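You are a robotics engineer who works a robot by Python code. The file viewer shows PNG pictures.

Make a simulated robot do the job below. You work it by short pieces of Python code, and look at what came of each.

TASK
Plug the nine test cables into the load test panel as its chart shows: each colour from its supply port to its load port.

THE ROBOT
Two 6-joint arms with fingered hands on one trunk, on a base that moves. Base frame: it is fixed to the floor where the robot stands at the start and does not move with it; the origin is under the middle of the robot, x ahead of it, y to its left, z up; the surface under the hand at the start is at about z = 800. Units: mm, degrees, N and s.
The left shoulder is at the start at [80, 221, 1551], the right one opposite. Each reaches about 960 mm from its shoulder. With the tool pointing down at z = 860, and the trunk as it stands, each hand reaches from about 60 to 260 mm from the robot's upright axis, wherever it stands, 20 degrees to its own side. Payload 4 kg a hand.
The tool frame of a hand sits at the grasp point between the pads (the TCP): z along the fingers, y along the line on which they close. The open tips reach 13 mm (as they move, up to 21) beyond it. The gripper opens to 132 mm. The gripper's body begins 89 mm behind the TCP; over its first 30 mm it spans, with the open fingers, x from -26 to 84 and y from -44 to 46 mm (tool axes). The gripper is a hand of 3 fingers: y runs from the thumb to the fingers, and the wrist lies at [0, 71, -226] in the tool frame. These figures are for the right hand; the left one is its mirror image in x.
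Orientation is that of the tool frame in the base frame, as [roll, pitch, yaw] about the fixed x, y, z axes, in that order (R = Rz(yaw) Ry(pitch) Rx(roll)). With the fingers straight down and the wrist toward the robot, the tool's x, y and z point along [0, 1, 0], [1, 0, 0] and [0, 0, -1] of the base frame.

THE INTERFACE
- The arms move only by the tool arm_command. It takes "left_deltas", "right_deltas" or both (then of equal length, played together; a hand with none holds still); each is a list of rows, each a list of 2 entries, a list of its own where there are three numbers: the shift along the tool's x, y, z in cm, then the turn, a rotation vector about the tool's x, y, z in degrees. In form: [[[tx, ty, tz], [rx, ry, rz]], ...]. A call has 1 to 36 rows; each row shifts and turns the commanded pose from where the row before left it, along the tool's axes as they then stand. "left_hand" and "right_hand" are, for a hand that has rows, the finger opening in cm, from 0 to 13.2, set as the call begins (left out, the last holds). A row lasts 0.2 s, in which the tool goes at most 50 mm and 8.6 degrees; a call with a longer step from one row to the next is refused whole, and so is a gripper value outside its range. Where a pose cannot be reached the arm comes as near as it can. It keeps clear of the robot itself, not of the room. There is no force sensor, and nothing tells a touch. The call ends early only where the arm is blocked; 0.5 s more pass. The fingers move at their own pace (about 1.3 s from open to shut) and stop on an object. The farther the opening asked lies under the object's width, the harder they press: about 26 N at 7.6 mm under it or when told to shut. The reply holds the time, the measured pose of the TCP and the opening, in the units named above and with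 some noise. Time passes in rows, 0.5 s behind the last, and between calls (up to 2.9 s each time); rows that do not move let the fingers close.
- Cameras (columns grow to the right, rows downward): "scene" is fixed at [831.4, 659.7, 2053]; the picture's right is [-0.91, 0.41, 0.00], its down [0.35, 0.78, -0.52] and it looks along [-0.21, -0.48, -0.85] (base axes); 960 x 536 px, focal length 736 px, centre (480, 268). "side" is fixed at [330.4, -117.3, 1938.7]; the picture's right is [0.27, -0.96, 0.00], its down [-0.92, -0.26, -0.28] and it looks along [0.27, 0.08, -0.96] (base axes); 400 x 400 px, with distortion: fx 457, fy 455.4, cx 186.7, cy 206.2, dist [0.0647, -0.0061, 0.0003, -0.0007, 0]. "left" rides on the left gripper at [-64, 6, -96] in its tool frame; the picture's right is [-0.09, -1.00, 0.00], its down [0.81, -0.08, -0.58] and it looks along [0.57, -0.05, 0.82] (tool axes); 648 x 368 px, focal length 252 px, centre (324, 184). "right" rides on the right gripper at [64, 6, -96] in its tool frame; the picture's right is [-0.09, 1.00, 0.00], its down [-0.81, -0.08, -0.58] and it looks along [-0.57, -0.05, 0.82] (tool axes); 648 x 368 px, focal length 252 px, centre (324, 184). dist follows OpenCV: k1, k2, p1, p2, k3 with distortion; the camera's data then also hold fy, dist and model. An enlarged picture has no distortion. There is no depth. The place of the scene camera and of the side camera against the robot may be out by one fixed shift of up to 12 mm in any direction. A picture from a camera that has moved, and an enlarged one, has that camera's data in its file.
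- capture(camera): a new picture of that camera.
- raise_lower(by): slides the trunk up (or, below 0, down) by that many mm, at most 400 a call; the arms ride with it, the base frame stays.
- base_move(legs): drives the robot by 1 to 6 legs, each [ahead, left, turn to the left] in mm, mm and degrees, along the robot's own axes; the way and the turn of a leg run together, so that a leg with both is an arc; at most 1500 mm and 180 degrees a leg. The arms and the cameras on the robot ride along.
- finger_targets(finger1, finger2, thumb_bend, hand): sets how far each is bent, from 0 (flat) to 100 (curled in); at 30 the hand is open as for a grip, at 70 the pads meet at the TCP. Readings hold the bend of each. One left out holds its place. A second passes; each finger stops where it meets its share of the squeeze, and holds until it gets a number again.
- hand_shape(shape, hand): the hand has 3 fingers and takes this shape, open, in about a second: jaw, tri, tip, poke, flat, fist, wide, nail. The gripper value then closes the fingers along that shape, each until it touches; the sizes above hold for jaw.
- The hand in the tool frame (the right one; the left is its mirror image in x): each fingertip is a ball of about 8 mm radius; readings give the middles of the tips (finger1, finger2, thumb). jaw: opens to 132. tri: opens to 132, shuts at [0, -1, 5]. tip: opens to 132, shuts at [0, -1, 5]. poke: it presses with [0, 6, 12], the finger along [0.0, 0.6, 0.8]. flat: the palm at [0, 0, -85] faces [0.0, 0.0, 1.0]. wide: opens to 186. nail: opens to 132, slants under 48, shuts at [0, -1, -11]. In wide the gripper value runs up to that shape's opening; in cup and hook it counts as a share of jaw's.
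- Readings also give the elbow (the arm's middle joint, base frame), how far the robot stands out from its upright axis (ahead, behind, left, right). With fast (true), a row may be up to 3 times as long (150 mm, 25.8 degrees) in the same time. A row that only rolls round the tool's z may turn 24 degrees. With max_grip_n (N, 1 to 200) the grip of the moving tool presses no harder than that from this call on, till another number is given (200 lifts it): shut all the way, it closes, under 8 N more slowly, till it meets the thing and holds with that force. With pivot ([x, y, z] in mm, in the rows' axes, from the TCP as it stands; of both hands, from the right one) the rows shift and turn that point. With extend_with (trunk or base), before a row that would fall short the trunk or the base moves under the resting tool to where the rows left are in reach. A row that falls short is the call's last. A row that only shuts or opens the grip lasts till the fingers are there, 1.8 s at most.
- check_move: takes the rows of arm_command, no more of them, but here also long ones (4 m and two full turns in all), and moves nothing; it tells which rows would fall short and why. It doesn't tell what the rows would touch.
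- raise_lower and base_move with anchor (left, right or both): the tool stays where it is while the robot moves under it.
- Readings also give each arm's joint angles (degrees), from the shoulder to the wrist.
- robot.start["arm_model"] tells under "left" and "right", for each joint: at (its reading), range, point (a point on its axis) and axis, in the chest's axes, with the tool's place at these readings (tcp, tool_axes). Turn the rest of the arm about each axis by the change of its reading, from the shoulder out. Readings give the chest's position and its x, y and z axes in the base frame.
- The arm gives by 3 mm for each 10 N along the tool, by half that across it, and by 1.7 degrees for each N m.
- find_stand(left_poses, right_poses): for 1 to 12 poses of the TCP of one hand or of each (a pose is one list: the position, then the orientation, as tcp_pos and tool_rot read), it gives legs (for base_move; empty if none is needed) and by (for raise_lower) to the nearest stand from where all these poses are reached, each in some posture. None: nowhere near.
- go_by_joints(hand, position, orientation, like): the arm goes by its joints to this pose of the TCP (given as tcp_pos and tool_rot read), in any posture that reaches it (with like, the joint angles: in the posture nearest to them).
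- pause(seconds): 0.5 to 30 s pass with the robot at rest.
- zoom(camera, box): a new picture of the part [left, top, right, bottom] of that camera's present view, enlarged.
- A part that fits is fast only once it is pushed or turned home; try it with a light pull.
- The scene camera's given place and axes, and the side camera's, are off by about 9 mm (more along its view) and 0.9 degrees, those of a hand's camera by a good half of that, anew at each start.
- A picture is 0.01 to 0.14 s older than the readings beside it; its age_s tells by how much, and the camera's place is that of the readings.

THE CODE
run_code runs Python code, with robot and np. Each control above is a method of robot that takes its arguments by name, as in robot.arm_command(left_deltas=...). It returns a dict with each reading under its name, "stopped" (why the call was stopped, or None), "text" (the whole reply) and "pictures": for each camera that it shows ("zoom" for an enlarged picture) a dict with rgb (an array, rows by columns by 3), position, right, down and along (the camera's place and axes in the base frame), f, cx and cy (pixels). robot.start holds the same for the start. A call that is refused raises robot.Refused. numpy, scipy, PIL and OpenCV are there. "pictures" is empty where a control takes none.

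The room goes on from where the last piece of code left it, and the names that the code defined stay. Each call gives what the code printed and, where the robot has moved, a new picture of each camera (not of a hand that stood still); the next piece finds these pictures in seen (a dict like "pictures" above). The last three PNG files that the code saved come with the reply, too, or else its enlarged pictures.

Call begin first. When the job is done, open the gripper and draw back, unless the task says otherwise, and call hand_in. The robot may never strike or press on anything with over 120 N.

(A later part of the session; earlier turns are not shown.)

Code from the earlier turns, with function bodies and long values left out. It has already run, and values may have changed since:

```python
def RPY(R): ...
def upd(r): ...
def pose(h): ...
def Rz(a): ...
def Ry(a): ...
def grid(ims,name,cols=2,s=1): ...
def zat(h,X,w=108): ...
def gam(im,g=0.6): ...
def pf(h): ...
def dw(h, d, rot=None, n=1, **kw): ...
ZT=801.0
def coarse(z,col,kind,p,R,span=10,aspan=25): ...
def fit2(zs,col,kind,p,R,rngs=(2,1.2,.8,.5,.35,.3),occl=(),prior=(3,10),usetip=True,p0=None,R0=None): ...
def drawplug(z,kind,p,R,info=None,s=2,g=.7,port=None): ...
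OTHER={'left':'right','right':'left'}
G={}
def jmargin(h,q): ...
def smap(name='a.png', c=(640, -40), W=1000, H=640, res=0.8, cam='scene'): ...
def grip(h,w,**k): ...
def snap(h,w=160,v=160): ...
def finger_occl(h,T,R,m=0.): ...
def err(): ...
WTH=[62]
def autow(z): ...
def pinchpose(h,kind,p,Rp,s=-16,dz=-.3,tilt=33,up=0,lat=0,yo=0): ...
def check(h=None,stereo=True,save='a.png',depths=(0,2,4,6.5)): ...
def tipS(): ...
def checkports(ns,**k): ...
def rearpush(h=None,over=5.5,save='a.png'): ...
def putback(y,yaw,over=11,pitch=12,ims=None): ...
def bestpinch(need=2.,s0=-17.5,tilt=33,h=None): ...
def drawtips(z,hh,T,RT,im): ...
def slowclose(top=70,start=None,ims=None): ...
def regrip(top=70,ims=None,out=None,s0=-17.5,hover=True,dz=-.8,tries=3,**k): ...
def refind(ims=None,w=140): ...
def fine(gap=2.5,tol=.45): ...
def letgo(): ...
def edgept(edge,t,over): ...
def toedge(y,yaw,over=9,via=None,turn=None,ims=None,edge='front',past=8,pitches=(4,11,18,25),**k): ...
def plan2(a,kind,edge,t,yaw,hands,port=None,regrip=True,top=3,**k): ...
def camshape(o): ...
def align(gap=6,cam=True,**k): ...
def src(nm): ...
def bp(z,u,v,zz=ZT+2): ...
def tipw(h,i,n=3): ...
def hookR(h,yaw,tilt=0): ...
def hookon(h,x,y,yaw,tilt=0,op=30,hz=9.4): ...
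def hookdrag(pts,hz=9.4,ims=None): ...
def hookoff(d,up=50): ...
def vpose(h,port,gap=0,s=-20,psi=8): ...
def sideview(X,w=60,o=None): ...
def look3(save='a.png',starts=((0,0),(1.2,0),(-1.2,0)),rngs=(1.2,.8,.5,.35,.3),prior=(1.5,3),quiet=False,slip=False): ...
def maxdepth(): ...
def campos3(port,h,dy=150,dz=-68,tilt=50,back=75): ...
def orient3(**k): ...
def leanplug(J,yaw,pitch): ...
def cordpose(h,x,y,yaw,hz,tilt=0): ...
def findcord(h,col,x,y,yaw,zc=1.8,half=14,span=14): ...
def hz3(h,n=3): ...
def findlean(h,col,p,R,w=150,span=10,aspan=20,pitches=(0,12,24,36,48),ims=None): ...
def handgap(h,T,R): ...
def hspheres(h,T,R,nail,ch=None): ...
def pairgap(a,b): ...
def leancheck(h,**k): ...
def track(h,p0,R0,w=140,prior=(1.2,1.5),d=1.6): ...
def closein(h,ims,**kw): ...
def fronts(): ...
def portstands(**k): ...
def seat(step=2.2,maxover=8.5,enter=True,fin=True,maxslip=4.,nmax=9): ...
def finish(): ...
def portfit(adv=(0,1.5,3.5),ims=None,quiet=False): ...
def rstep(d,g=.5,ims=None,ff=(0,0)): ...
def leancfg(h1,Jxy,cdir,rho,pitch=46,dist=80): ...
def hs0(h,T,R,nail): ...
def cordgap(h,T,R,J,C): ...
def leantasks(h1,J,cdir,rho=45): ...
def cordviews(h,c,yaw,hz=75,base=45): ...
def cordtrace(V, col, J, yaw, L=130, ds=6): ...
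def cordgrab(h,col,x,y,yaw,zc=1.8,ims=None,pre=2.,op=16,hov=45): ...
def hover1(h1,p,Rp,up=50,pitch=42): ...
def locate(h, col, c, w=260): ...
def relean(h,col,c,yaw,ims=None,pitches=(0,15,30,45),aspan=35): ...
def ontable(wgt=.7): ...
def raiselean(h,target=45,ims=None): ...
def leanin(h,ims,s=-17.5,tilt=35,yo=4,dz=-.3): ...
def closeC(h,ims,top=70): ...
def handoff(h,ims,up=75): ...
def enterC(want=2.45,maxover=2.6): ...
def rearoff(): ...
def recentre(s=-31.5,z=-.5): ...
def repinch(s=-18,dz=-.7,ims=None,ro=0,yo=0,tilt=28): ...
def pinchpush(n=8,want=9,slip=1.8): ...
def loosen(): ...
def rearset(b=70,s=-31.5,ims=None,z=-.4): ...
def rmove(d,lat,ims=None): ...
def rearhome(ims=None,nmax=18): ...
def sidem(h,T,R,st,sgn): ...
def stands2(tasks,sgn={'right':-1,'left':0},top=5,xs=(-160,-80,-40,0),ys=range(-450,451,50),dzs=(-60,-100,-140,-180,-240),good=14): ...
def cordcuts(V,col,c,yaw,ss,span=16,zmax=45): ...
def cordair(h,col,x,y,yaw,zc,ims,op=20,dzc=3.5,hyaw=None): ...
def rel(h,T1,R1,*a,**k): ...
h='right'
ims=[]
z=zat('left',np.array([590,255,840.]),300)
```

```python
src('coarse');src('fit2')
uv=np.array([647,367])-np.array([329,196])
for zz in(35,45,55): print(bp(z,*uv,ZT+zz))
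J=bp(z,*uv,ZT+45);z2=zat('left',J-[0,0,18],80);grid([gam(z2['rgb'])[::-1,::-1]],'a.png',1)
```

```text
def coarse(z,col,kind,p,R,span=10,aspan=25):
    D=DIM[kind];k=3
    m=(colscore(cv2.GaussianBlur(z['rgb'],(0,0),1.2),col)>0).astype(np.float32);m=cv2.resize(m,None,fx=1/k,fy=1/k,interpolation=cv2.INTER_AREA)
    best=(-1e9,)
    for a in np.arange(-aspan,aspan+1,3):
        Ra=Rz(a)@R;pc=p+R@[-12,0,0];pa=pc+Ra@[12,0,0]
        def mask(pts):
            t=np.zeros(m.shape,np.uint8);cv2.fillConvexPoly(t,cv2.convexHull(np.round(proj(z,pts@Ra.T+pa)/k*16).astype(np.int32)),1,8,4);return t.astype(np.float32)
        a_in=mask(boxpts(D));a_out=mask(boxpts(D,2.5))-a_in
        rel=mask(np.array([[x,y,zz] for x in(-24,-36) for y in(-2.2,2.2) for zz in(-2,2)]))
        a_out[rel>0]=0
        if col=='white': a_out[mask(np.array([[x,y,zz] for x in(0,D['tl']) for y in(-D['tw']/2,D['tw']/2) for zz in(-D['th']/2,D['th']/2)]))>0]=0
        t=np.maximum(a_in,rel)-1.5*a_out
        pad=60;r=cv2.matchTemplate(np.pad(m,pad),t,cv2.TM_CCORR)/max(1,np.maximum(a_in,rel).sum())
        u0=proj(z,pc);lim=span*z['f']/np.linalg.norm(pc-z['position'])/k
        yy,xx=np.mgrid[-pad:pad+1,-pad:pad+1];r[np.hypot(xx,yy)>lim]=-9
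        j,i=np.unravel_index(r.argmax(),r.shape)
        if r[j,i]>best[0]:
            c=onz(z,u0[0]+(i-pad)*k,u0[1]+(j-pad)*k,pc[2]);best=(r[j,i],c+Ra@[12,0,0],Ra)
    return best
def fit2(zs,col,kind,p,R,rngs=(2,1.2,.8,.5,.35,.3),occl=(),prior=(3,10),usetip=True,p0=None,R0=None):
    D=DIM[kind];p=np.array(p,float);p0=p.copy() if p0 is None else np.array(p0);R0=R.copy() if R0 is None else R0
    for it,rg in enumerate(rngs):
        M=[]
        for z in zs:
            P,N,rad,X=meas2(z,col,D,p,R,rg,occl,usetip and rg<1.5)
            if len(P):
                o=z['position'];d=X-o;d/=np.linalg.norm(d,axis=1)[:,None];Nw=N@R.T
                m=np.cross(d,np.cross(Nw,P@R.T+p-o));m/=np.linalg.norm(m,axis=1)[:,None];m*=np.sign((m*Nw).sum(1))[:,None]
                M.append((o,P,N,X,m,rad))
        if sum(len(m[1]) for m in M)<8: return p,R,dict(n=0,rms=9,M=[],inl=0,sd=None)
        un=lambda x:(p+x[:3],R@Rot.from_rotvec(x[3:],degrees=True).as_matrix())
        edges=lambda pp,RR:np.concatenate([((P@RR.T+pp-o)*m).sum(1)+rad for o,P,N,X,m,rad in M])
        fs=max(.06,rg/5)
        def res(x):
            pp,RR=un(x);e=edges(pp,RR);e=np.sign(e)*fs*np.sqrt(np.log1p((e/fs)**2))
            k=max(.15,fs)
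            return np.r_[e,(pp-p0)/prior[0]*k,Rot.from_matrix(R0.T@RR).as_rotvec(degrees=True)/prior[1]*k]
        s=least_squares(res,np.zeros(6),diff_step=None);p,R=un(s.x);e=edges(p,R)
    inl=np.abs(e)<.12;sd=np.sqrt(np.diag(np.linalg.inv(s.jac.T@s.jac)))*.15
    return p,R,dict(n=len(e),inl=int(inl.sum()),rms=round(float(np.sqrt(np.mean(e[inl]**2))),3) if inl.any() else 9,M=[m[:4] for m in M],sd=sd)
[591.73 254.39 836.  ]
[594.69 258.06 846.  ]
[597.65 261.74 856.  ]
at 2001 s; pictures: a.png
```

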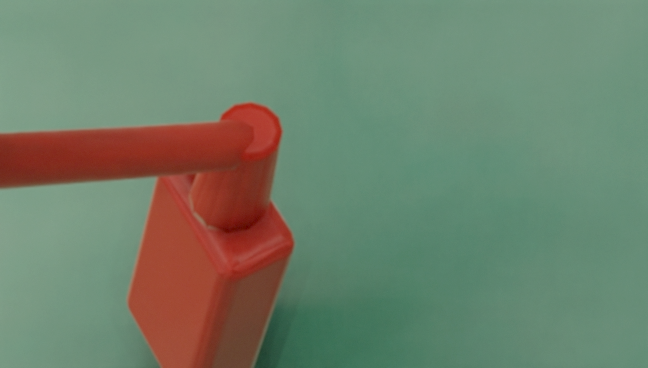

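```python
T2,R2=pose('right');print(T2)
def hyp(h,J0,hd,pitch=45,move=None):
    # J0: joint now (plug hanging, tip on the table under it)
    o=OTHER[h];T2,R2=pose(o);d=Rz(hd)[:,0];J=np.r_[J0[:2]-d[:2]*42.5*np.cos(np.radians(pitch)),0];p,Rp=leanplug(J,hd,pitch);J=p+Rp@[-36,0,0];T2=T2+J-J0
    C=T2+R2@[-12 if o=='right' else 12,0,-2];T1,R1=pinchpose(h,'C',p,Rp,s=-17.5,tilt=35,yo=-4 if h=='left' else 4);a=hspheres(h,T1,R1,False);b=hspheres(o,T2,R2,True)
    if a is None or b is None: return None
    return pairgap(a,b),cordgap(h,T1,R1,J,C),round(jmargin(h,a[2])),round(jmargin(o,b[2]))
for hd in range(100,200,10): print(hd,hyp('left',J,hd))
```

```text
[619.4 212.3 907.2]
100 None
110 None
120 ((5, (19, 11)), 16, 2, 11)
130 ((11, (19, 11)), 16, 14, 11)
140 ((18, (15, 7)), 16, 22, 11)
150 ((12, (15, 7)), 16, 28, 10)
160 ((6, (15, 7)), 16, 32, 10)
170 ((-1, (15, 7)), 16, 35, 9)
180 ((-7, (15, 7)), 16, 32, 9)
190 ((-13, (15, 7)), 16, 24, 8)
at 2001 s; pictures: none, as the robot has not moved
```

```python
d=Rz(140)[:,0];ims=[];X=J-[0,0,22]
for b,dz in((8,-4),(10,-4),(12,-6)):
    dw('right',-d*b+[0,0,dz],n=4);ims.append(gam(zat('left',X,170)['rgb'])[::-1,::-1])
grid(ims,'a.png',2)
```

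```text
at 2006 s; pictures: scene, right, side, a.png
```

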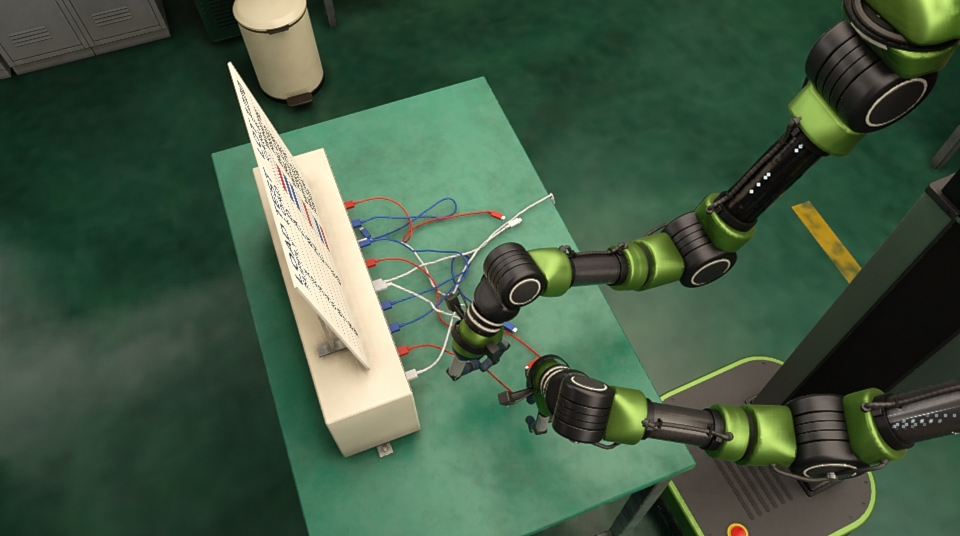

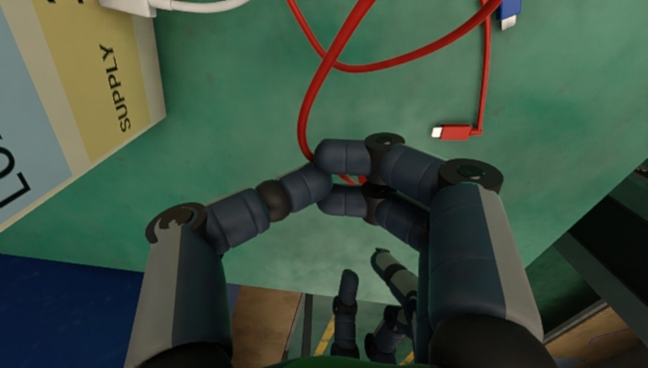

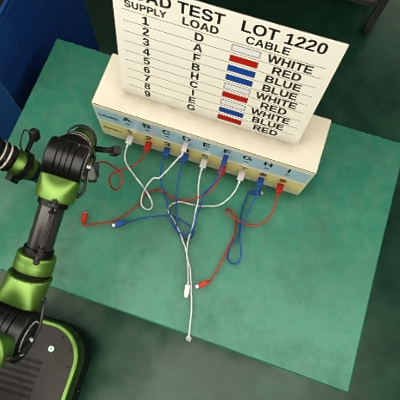

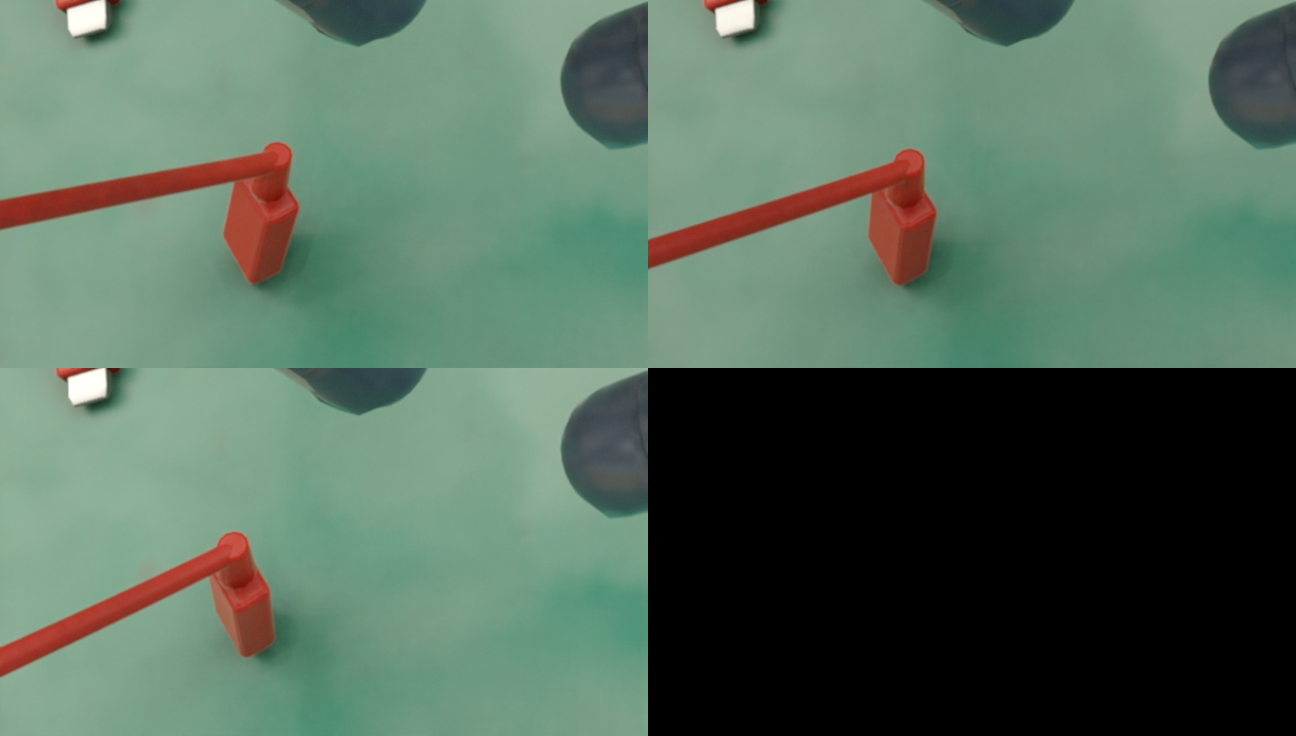

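```python
def fitup(h,col,tip,hds,pts,ims=None,w=130,span=8):
    # steep plug standing on its tip near xy=tip
    z=zat(h,np.array([tip[0],tip[1],ZT+18.]),w);oc=finger_occl(h,*z['T'],m=1);autow(z);best=None
    for hd in hds:
        for pt in pts:
            Rp=Rz(hd)@Ry(pt);p=np.array([tip[0],tip[1],ZT+.8])-Rp@[6.5,0,0];sc,p1,R1=coarse(z,col,'C',p,Rp,span,0)
            r=fit2([z],col,'C',p1,R1,rngs=(2,1.2,.8,.5,.35,.3),occl=oc,prior=(1.5,12))
            if best is None or r[2]['inl']>best[2]['inl']: best=r
    p,R,inf=best;WTH[0]=62;G.update(h=h,col=col,kind='C',p=p,R=R,T=z['T'][0],RT=z['T'][1],z=z,inf=inf);ontable(1.)
    a=R[:,0];print(' tip',np.round(G['p']+R@[6.5,0,0]-[0,0,ZT],1),'J',np.round(G['p']+R@[-36,0,0]-[0,0,ZT],1),'lean hd %.0f pitch %.0f flat hd %.0f'%(np.degrees(np.arctan2(a[1],a[0]))%360,np.degrees(np.arcsin(-a[2])),(np.degrees(np.arctan2(R[1,1],R[0,1]))-90)%360),inf['n'],inf['inl'])
    if ims is not None: ims.append(drawplug(z,'C',p,R,inf,s=1))
ims=[];fitup('left','red',(595,258),(90,120,150),(60,75,90),ims)
dw('right',-d*14+[0,0,-3],n=4);t=G['p']+G['R']@[6.5,0,0];fitup('left','red',t,(90,120,150),(45,60,75),ims);grid(ims,'a.png',2)
```

```text
tip [592.6 250.7   1. ] J [609.7 238.1  37.8] lean hd 144 pitch 60 flat hd 146 16 12
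 tip [592.4 247.2   1. ] J [611.3 237.   37.7] lean hd 152 pitch 60 flat hd 147 16 14
at 2007 s; pictures: scene, right, side, a.png
```

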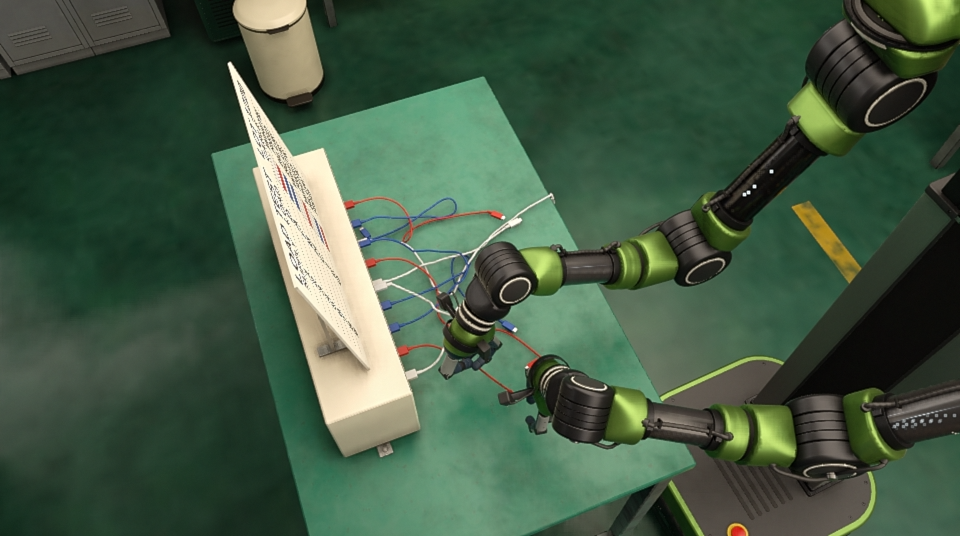

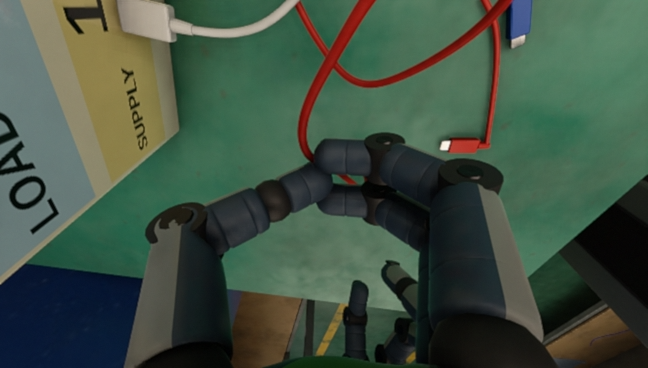

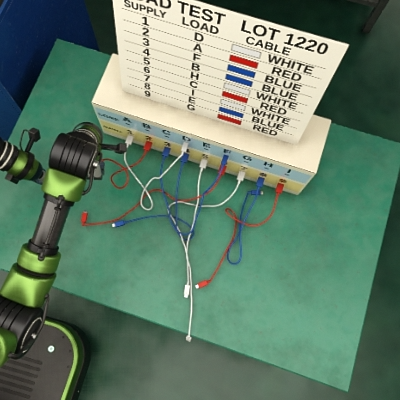

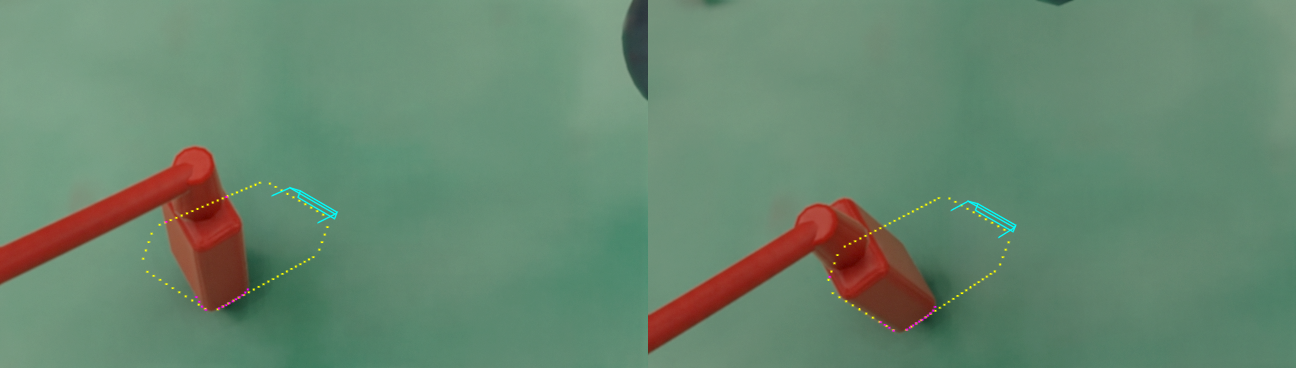

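```python
z=G['z'];print(z['position'])
f=lambda u,v,hh:np.round(bp(z,647-u,367-v,ZT+hh),1)
print('J',f(169,222,43),f(169,222,38),'corner',f(256,332,7),f(288,312,7),'top corners',f(196,298,31),f(240,268,31),f(198,200,31))
```

```text
[636.33 309.36 985.52]
J [600.5 240.4 844. ] [599.2 237.9 839. ] corner [608.  236.7 808. ] [605.9 241.1 808. ] top corners [607.1 238.7 832. ] [604.2 244.1 832. ] [595.2 238.1 832. ]
at 2007 s; pictures: none, as the robot has not moved
```

```python
dw('left',[-45,55,0],n=4)
dw('right',[0,0,35],n=4);dw('right',[-50,55,0],n=8);upd(robot.pause(seconds=1.));ims=[]
X=np.array([555,285,825.]);z=zat('left',X,220);ims.append(gam(z['rgb'])[::-1,::-1])
dw('right',[0,0,-22],n=5);z=zat('left',X,220);ims.append(gam(z['rgb'])[::-1,::-1]);print(hz3('right'),pose('right')[0],z['position'])
grid(ims,'a.png',2)
```

```text
114.34191219559807 [604.3 241.6 904.3] [591.61 364.41 986.42]
at 2014 s; pictures: scene, right, left, side, a.png
```

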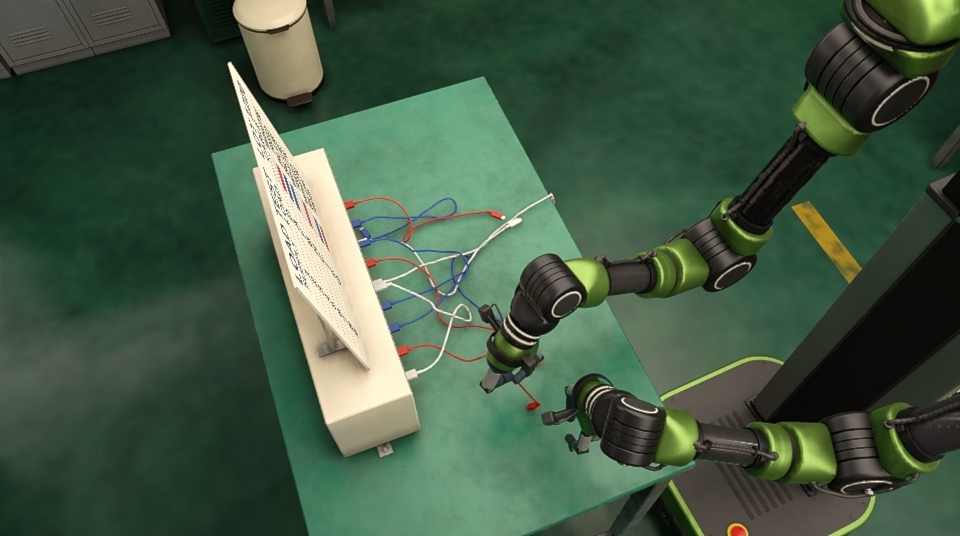

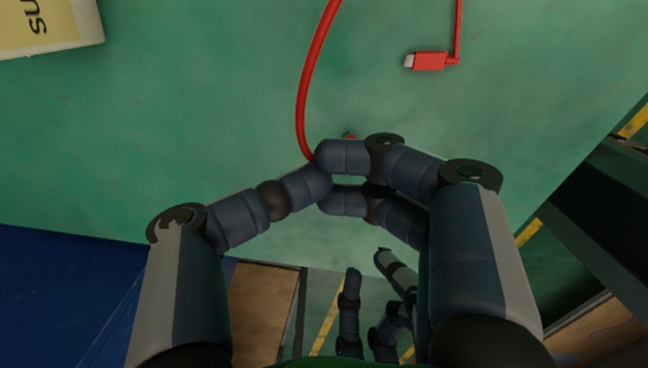

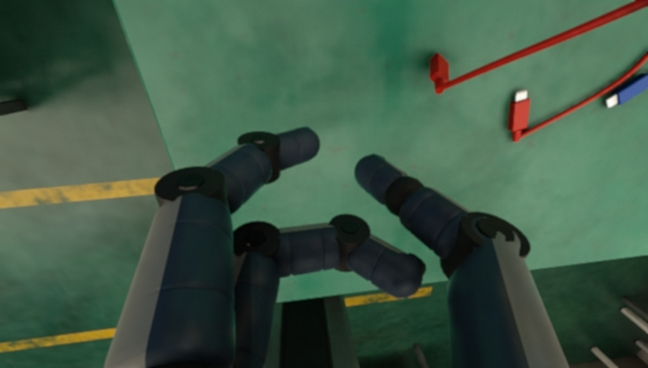

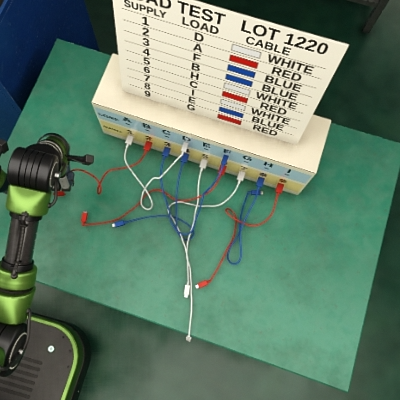

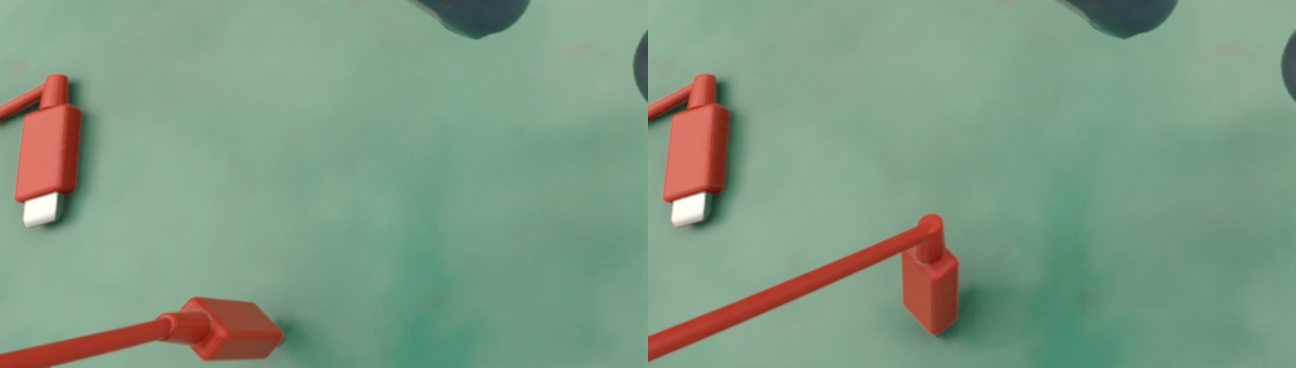

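```python
def upR(hd,pt,fl):
    a=Rz(hd)@Ry(pt)@[1,0,0];y=Rz(fl)@[0,1,0];y=y-a*(y@a);y/=np.linalg.norm(y);return np.array([a,y,np.cross(a,y)]).T
def fitup(h,col,tip,hds=range(0,360,45),pts=(45,60,75),fls=(105,125,145),ims=None,w=150,span=10):
    z=zat(h,np.array([tip[0],tip[1],ZT+18.]),w);oc=finger_occl(h,*z['T'],m=1);autow(z);C=[]
    for hd,pt in [(a,b) for a in hds for b in pts]+[(0,90)]:
        for fl in fls:
            Rp=upR(hd,pt,fl);p=np.array([tip[0],tip[1],ZT+.8])-Rp@[6.5,0,0];C.append(coarse(z,col,'C',p,Rp,span,0))
    C.sort(key=lambda c:-c[0]);best=max([fit2([z],col,'C',c[1],c[2],rngs=(2,1.2,.8,.5,.35,.3),occl=oc,prior=(1.5,12)) for c in C[:8]],key=lambda r:r[2]['inl'])
    p,R,inf=best;WTH[0]=62;G.update(h=h,col=col,kind='C',p=p,R=R,T=z['T'][0],RT=z['T'][1],z=z,inf=inf);ontable(1.)
    a=R[:,0];print(' tip',np.round(G['p']+R@[6.5,0,0]-[0,0,ZT],1),'J',np.round(G['p']+R@[-36,0,0]-[0,0,ZT],1),'lean hd %.0f pitch %.0f flat hd %.0f'%(np.degrees(np.arctan2(a[1],a[0]))%360,np.degrees(np.arcsin(-a[2])),(np.degrees(np.arctan2(R[1,1],R[0,1]))-90)%360),inf['n'],inf['inl'])
    if ims is not None: ims.append(drawplug(z,'C',p,R,inf,s=1))
    return G['p']+R@[6.5,0,0]
ims=[];t=fitup('left','red',(578,272),ims=ims)
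dw('right',-d*25+[0,0,-8],n=5);t=fitup('left','red',t,ims=ims)
dw('right',-d*20+[0,0,-10],n=5);t=fitup('left','red',t,ims=ims);print(hz3('right'),pose('right')[0]);grid(ims,'a.png',2)
```

```text
tip [580.5 264.9   1. ] J [562.1 280.8  35.8] lean hd 319 pitch 55 flat hd 137 86 79
 tip [582.4 266.8   1. ] J [564.4 265.8  39.5] lean hd 3 pitch 65 flat hd 146 86 82
 tip [580.4 264.8   1. ] J [579.7 265.2  43.5] lean hd 327 pitch 89 flat hd 140 92 87
96.3178423152649 [637.6 211.8 886.1]
at 2016 s; pictures: scene, right, side, a.png
```

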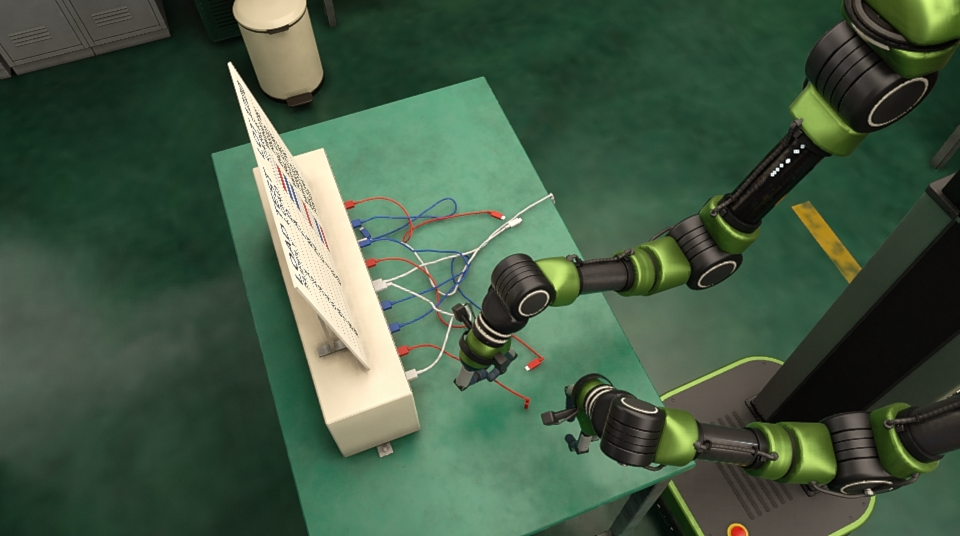

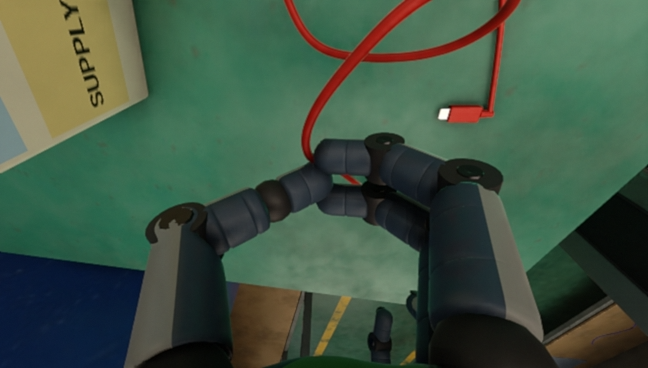

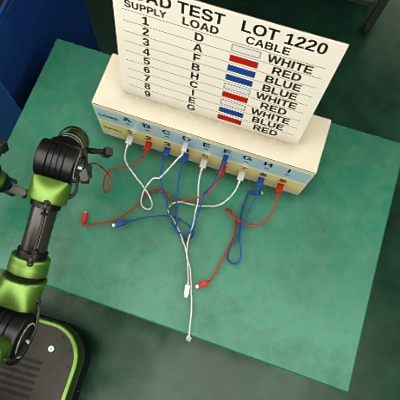

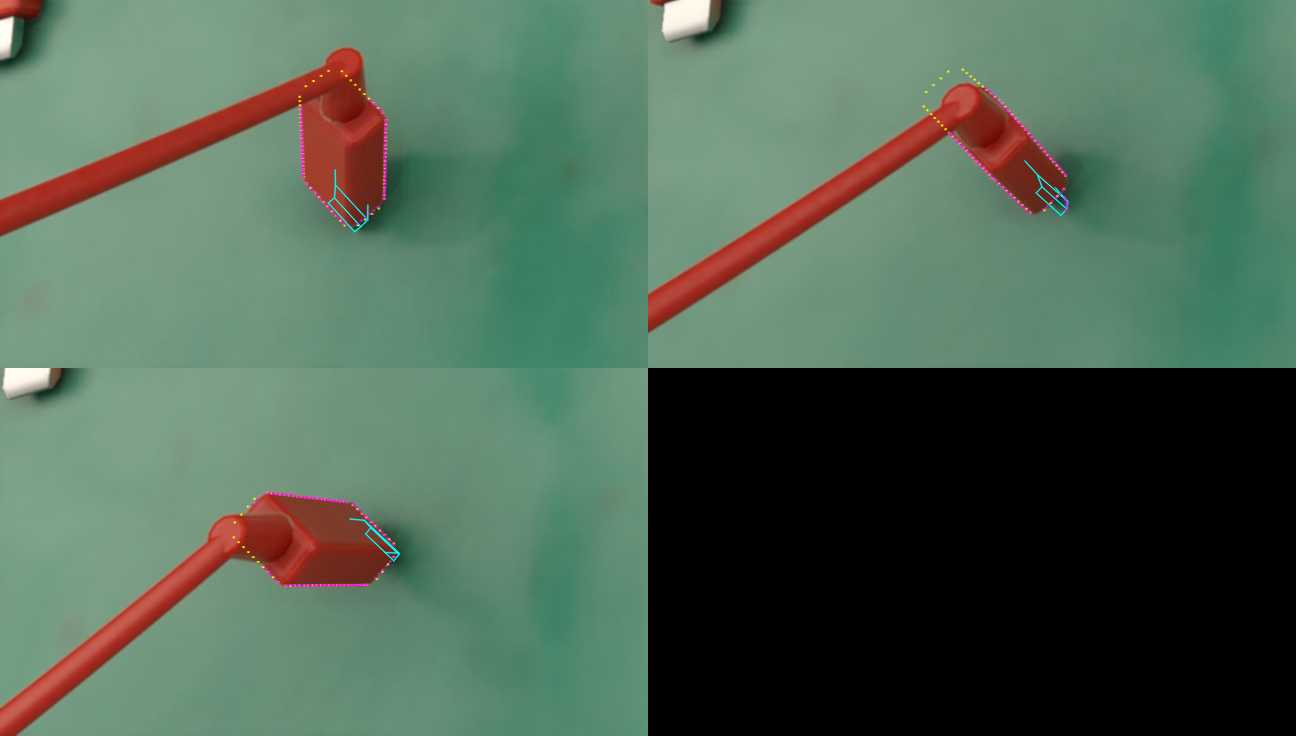

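```python
J=G['p']+G['R']@[-36,0,0]
for hd in range(120,200,10): print(hd,hyp('left',J,hd),hyp('left',J,hd,55),hyp('left',J,hd,38))
```

```text
120 ((20, (19, 8)), 16, 15, 12) ((32, (19, 8)), 16, 28, 12) None
130 ((26, (19, 8)), 16, 23, 12) ((37, (19, 8)), 16, 35, 11) ((23, (19, 8)), 16, 8, 13)
140 ((32, (19, 8)), 16, 29, 12) ((41, (19, 8)), 16, 40, 11) ((29, (15, 7)), 16, 17, 12)
150 ((34, (14, 7)), 16, 34, 11) ((44, (19, 8)), 16, 44, 11) ((25, (14, 7)), 16, 23, 12)
160 ((28, (13, 7)), 16, 38, 11) ((38, (12, 6)), 16, 38, 10) ((19, (14, 7)), 16, 29, 11)
170 ((22, (13, 7)), 16, 39, 10) ((31, (12, 6)), 16, 32, 10) ((14, (14, 7)), 16, 33, 10)
180 ((16, (14, 7)), 16, 34, 10) ((24, (12, 6)), 16, 27, 9) ((9, (14, 7)), 16, 36, 10)
190 ((10, (12, 6)), 16, 23, 9) ((12, (21, 23)), 16, 21, 9) ((4, (14, 7)), 16, 24, 9)
at 2016 s; pictures: none, as the robot has not moved
```

```python
ims=[]
dw('right',-d*20+[0,0,-10],n=5);t=fitup('left','red',t,hds=(110,140,170),pts=(50,62,75),fls=(140,),ims=ims)
dw('right',-d*14+[0,0,-14],n=5);t=fitup('left','red',t,hds=(110,140,170),pts=(38,50,62,75),fls=(140,),ims=ims);print(hz3('right'),pose('right')[0],leancheck('left',s=-17.5,tilt=35,yo=-4));grid(ims,'a.png',2)
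```

```text
tip [575.1 270.1   1. ] J [605.4 245.4  17.7] lean hd 141 pitch 23 flat hd 137 120 100
 tip [579.4 265.2   1. ] J [609.6 261.6  30.7] lean hd 173 pitch 44 flat hd 156 29 27
71.43820942920217 [663.4 189.1 860.9] ((34, (12, 7)), 16, array([ 1.4, 16.1]), 34, 120)
at 2020 s; pictures: scene, right, side, a.png
```

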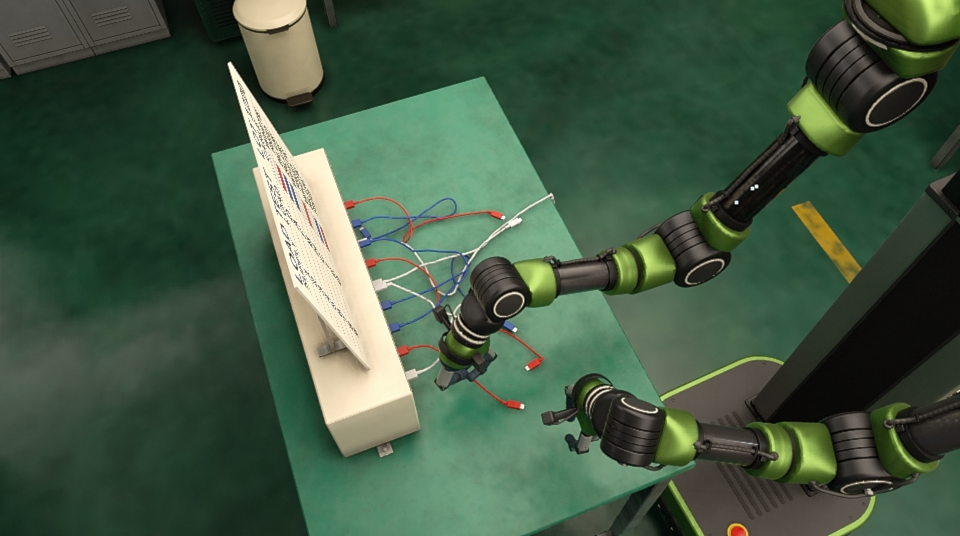

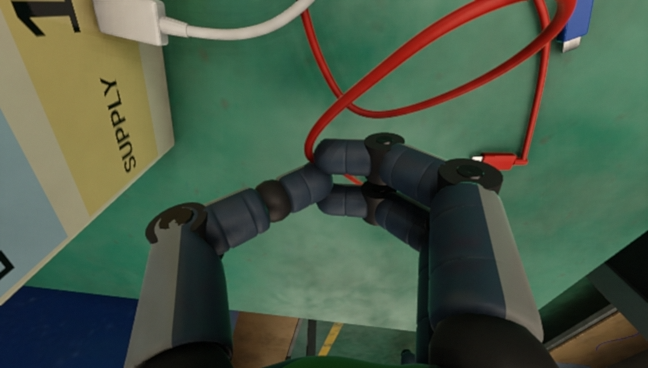

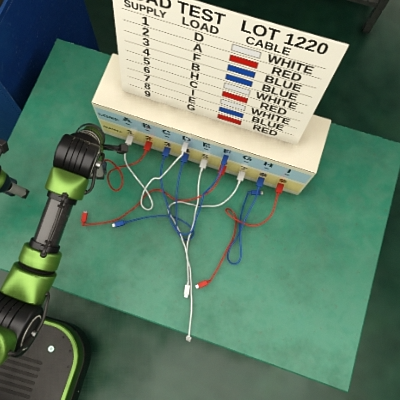

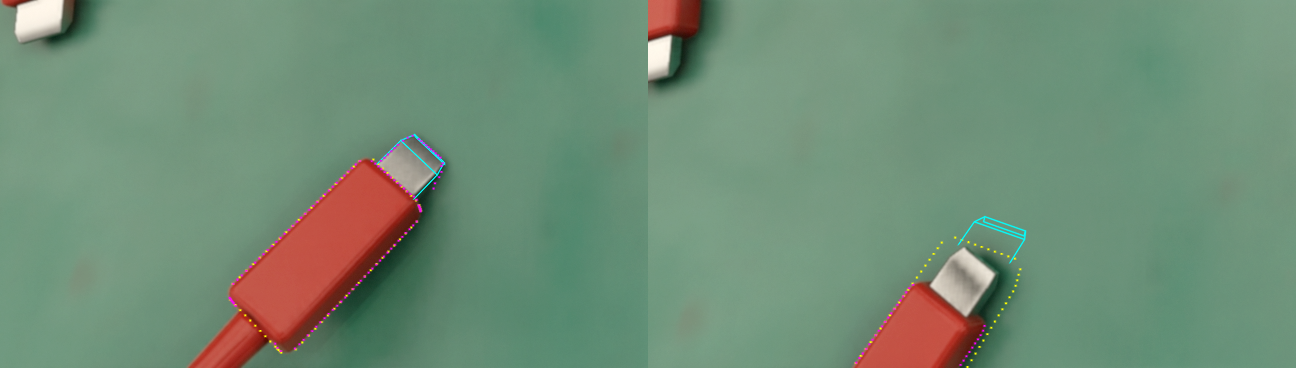

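```python
ims=[];h='left'
dw('right',d*6+[0,0,22],n=5)
hover1('left',np.array([590,258,815.]),Rz(148),up=55);G['col']='red'
relean('left','red',np.array([597,253,ZT+10.]),148,ims);print(hz3('right'))
raiselean(h,ims=ims);print(hz3('right'),leancheck('left',s=-17.5,tilt=35,yo=-4));grid(ims,'a.png',2)
```

```text
blob [611. 243.] axis 138
 plug [598.2 251.3 802.4] [ -1.8   7.  140.6] 121 107 tip h 0.6 pinch h 3.5
93.1236781456098
 plug [605.4 245.5 802.9] [ -1.3  24.9 139.7] 118 104 tip h -0.8 pinch h 9.1
 plug [614.2 238.  804.5] [ -0.7  53.6 140.1] 112 109 tip h -1.8 pinch h 17.2
 plug [615.8 237.1 804. ] [  0.1  33.2 140.9] 119 109 tip h -0.5 pinch h 12.3
 plug [618.4 234.7 804.9] [ -0.5  62.1 140.4] 109 101 tip h -1.9 pinch h 18.9
125.3913579274274 ((23, (19, 5)), 16, array([10.2, 13.5]), 31, 105)
at 2029 s; pictures: scene, right, left, side, a.png
```

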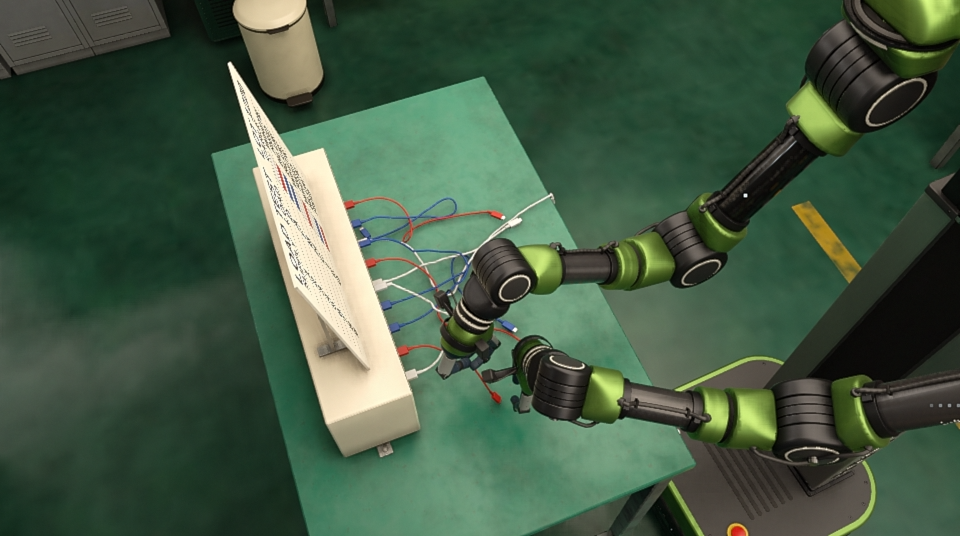

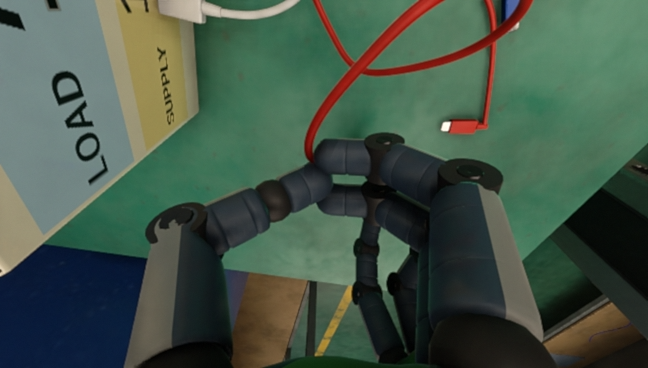

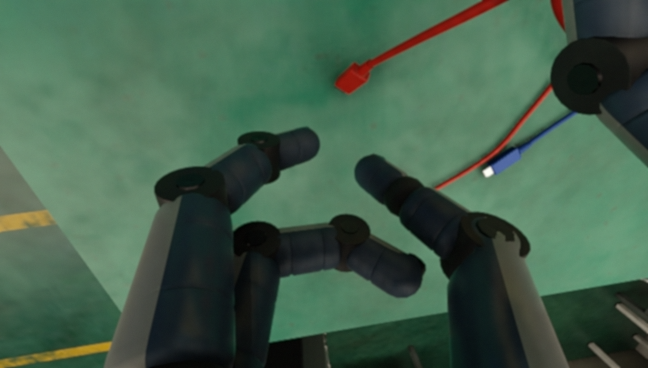

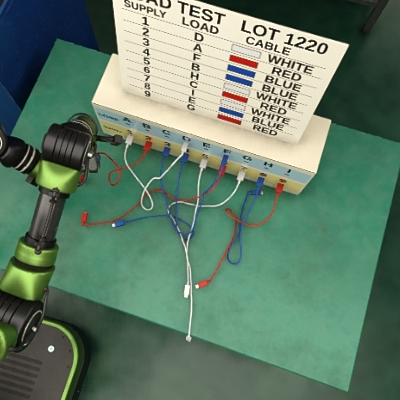

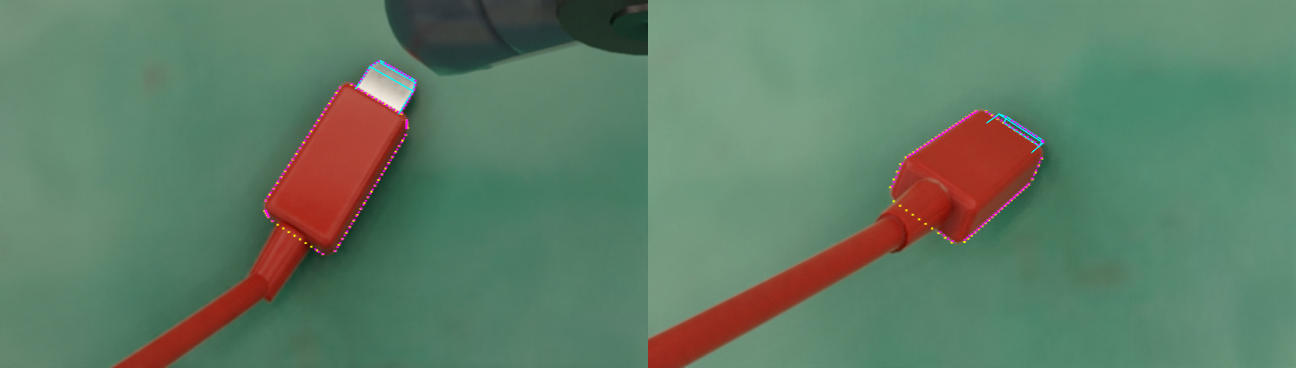

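```python
ims=[];dw('right',[0,0,-6],n=3);findlean(h,'red',G['p'],G['R'],pitches=(40,50,60),span=8,aspan=12);ontable()
leanin(h,ims);grid(ims,'a.png',2)
```

```text
plug [617.8 236.4 804.1] [ -0.1  37.6 143. ] 117 107 tip h -0.9 pinch h 13.5
 room None
Traceback (most recent call last):
  File "code294", line 2, in <module>
    leanin(h,ims);grid(ims,'a.png',2)
    ~~~~~~^^^^^^^
RuntimeError: no room
at 2030 s; pictures: scene, right, side, 6950_zoom.png
```

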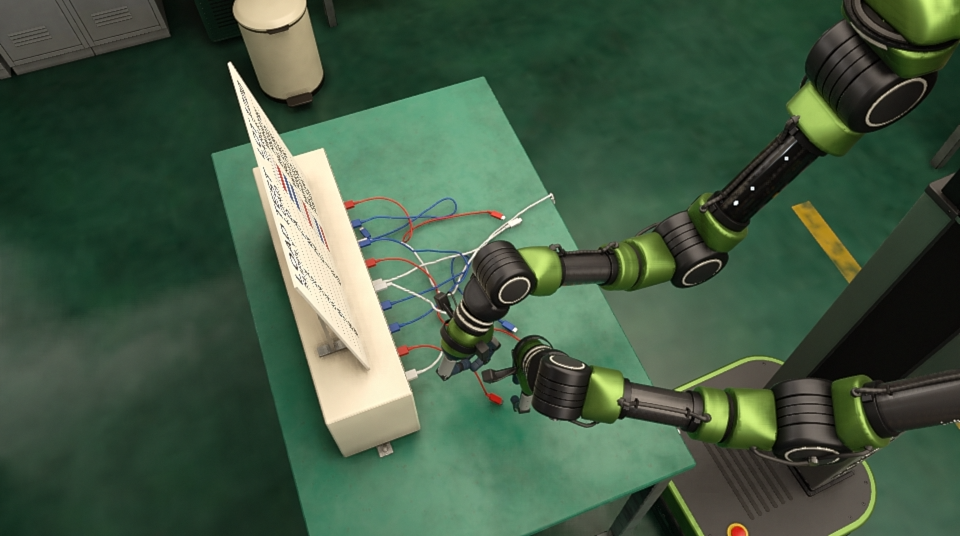

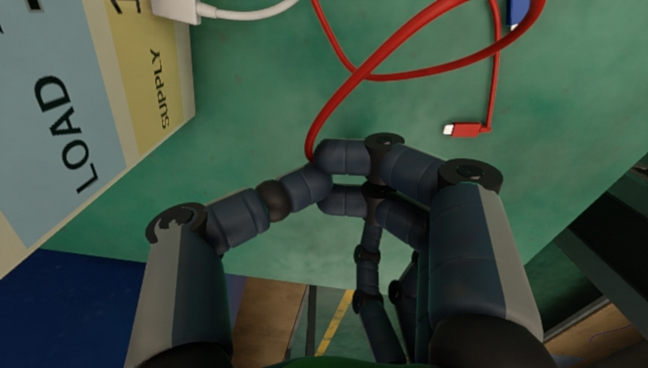

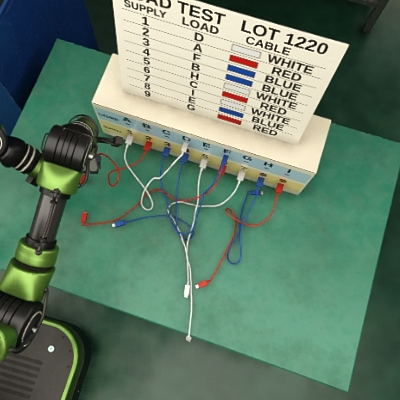

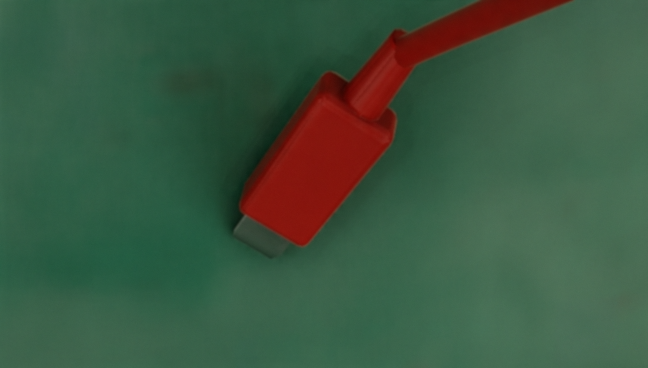

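```python
for k in range(3):
    dw('right',[0,0,2.5],n=3);findlean(h,'red',G['p'],G['R'],pitches=(40,50,60),span=8,aspan=12);ontable();c=leancheck('left',s=-17.5,tilt=35,yo=-4);print(c)
    if RPY(G['R'])[1]>46 and c and c[3]>9: break
ims=[];leanin(h,ims);grid(ims,'a.png',2)
```

```text
plug [617.  236.9 804.4] [ -0.4  47.1 142.9] 114 111 tip h -1.3 pinch h 15.9
((6, (15, 6)), 16, array([6.5, 9.7]), 14, 76)
 room ((6, (15, 6)), 16, array([6.5, 9.7]), 14, 76)
 plug [617.  237.2 804.5] [ -0.5  48.  142.9] 112 110 tip h -1.3 pinch h 16.1
 plug [616.9 237.4 804.5] [ -0.   47.4 142.7] 83 69
 plug [617.4 237.8 806. ] [ -0.   47.3 143.2] 62 56
 err [ 0.2 -0.2 -0.3]
 tips in plug frame [-17.08 -18.64  -1.27] [-19.17  18.62   1.1 ] [65.0, 100.0, 65.0]
at 2034 s; pictures: scene, right, left, side, a.png
```

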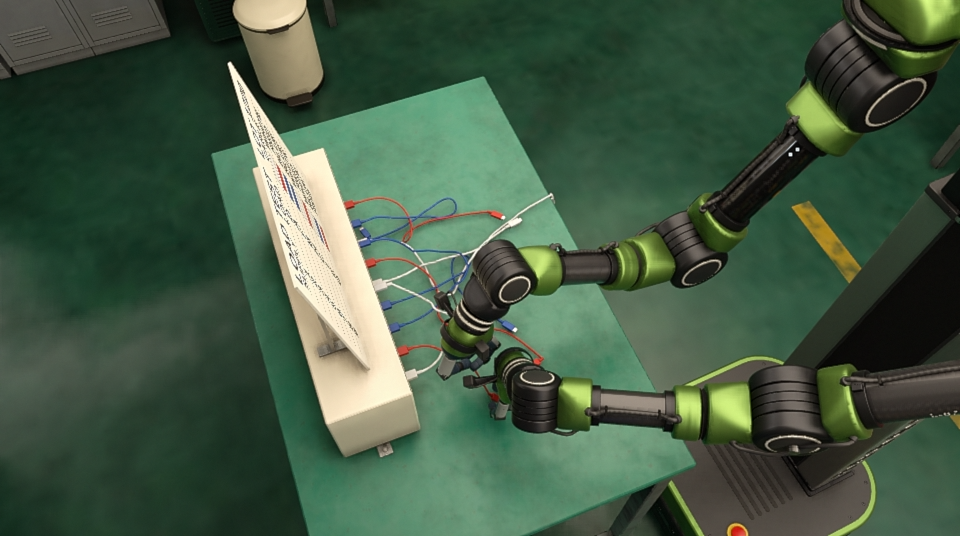

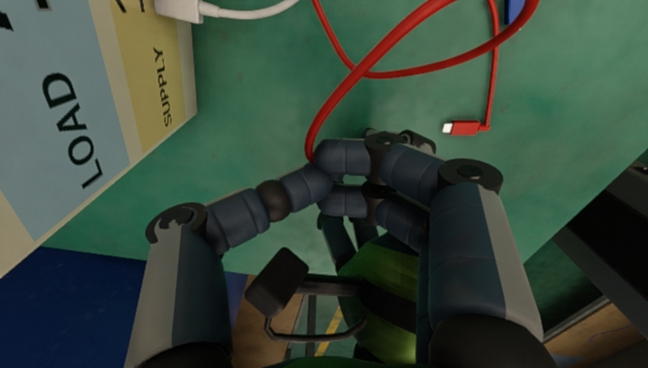

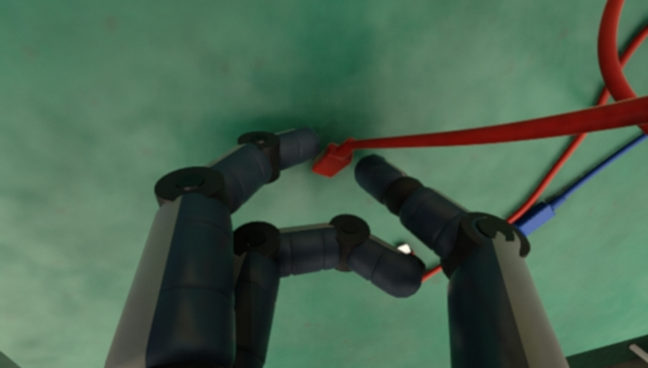

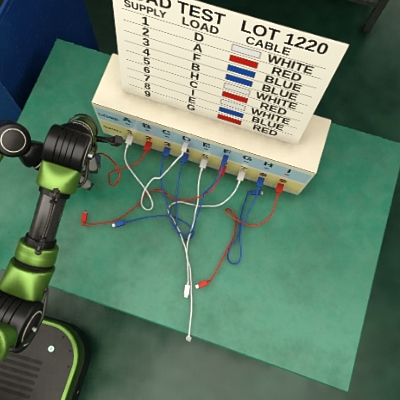

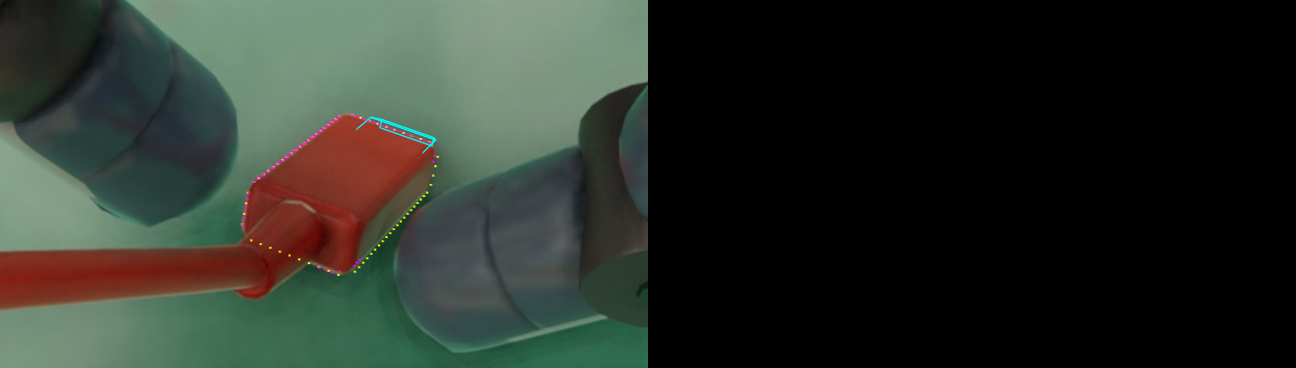

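```python
ims=[];ok=closeC(h,ims);print(ok)
if ok:
    grip('right',10,max_grip_n=200);T,R=pose('right');away=T-pose(h)[0];away[2]=0;away/=np.linalg.norm(away);print(away)
    dw('right',away*12+[0,0,12],n=3);grip('right',22);dw('right',away*10+[0,0,25],n=3);refind(ims)
grid(ims,'a.png',2)
```

```text
gaps [17.7, 14.5, 11.4, 9.7, 9.4]
 fit 56 47 turn in hand [14.9 -3.4 -0.8] hand tilt 31 tips [[-17.6, -11.8, -0.0], [-16.5, 12.6, 0.3]]
True
[ 0.7  -0.71  0.  ]
 fit 58 49 turn in hand [ 0.4 -1.7 -0.1] hand tilt 30 tips [[-17.7, -11.7, 0.1], [-16.6, 12.7, 0.2]]
at 2046 s; pictures: scene, right, left, side, a.png
```

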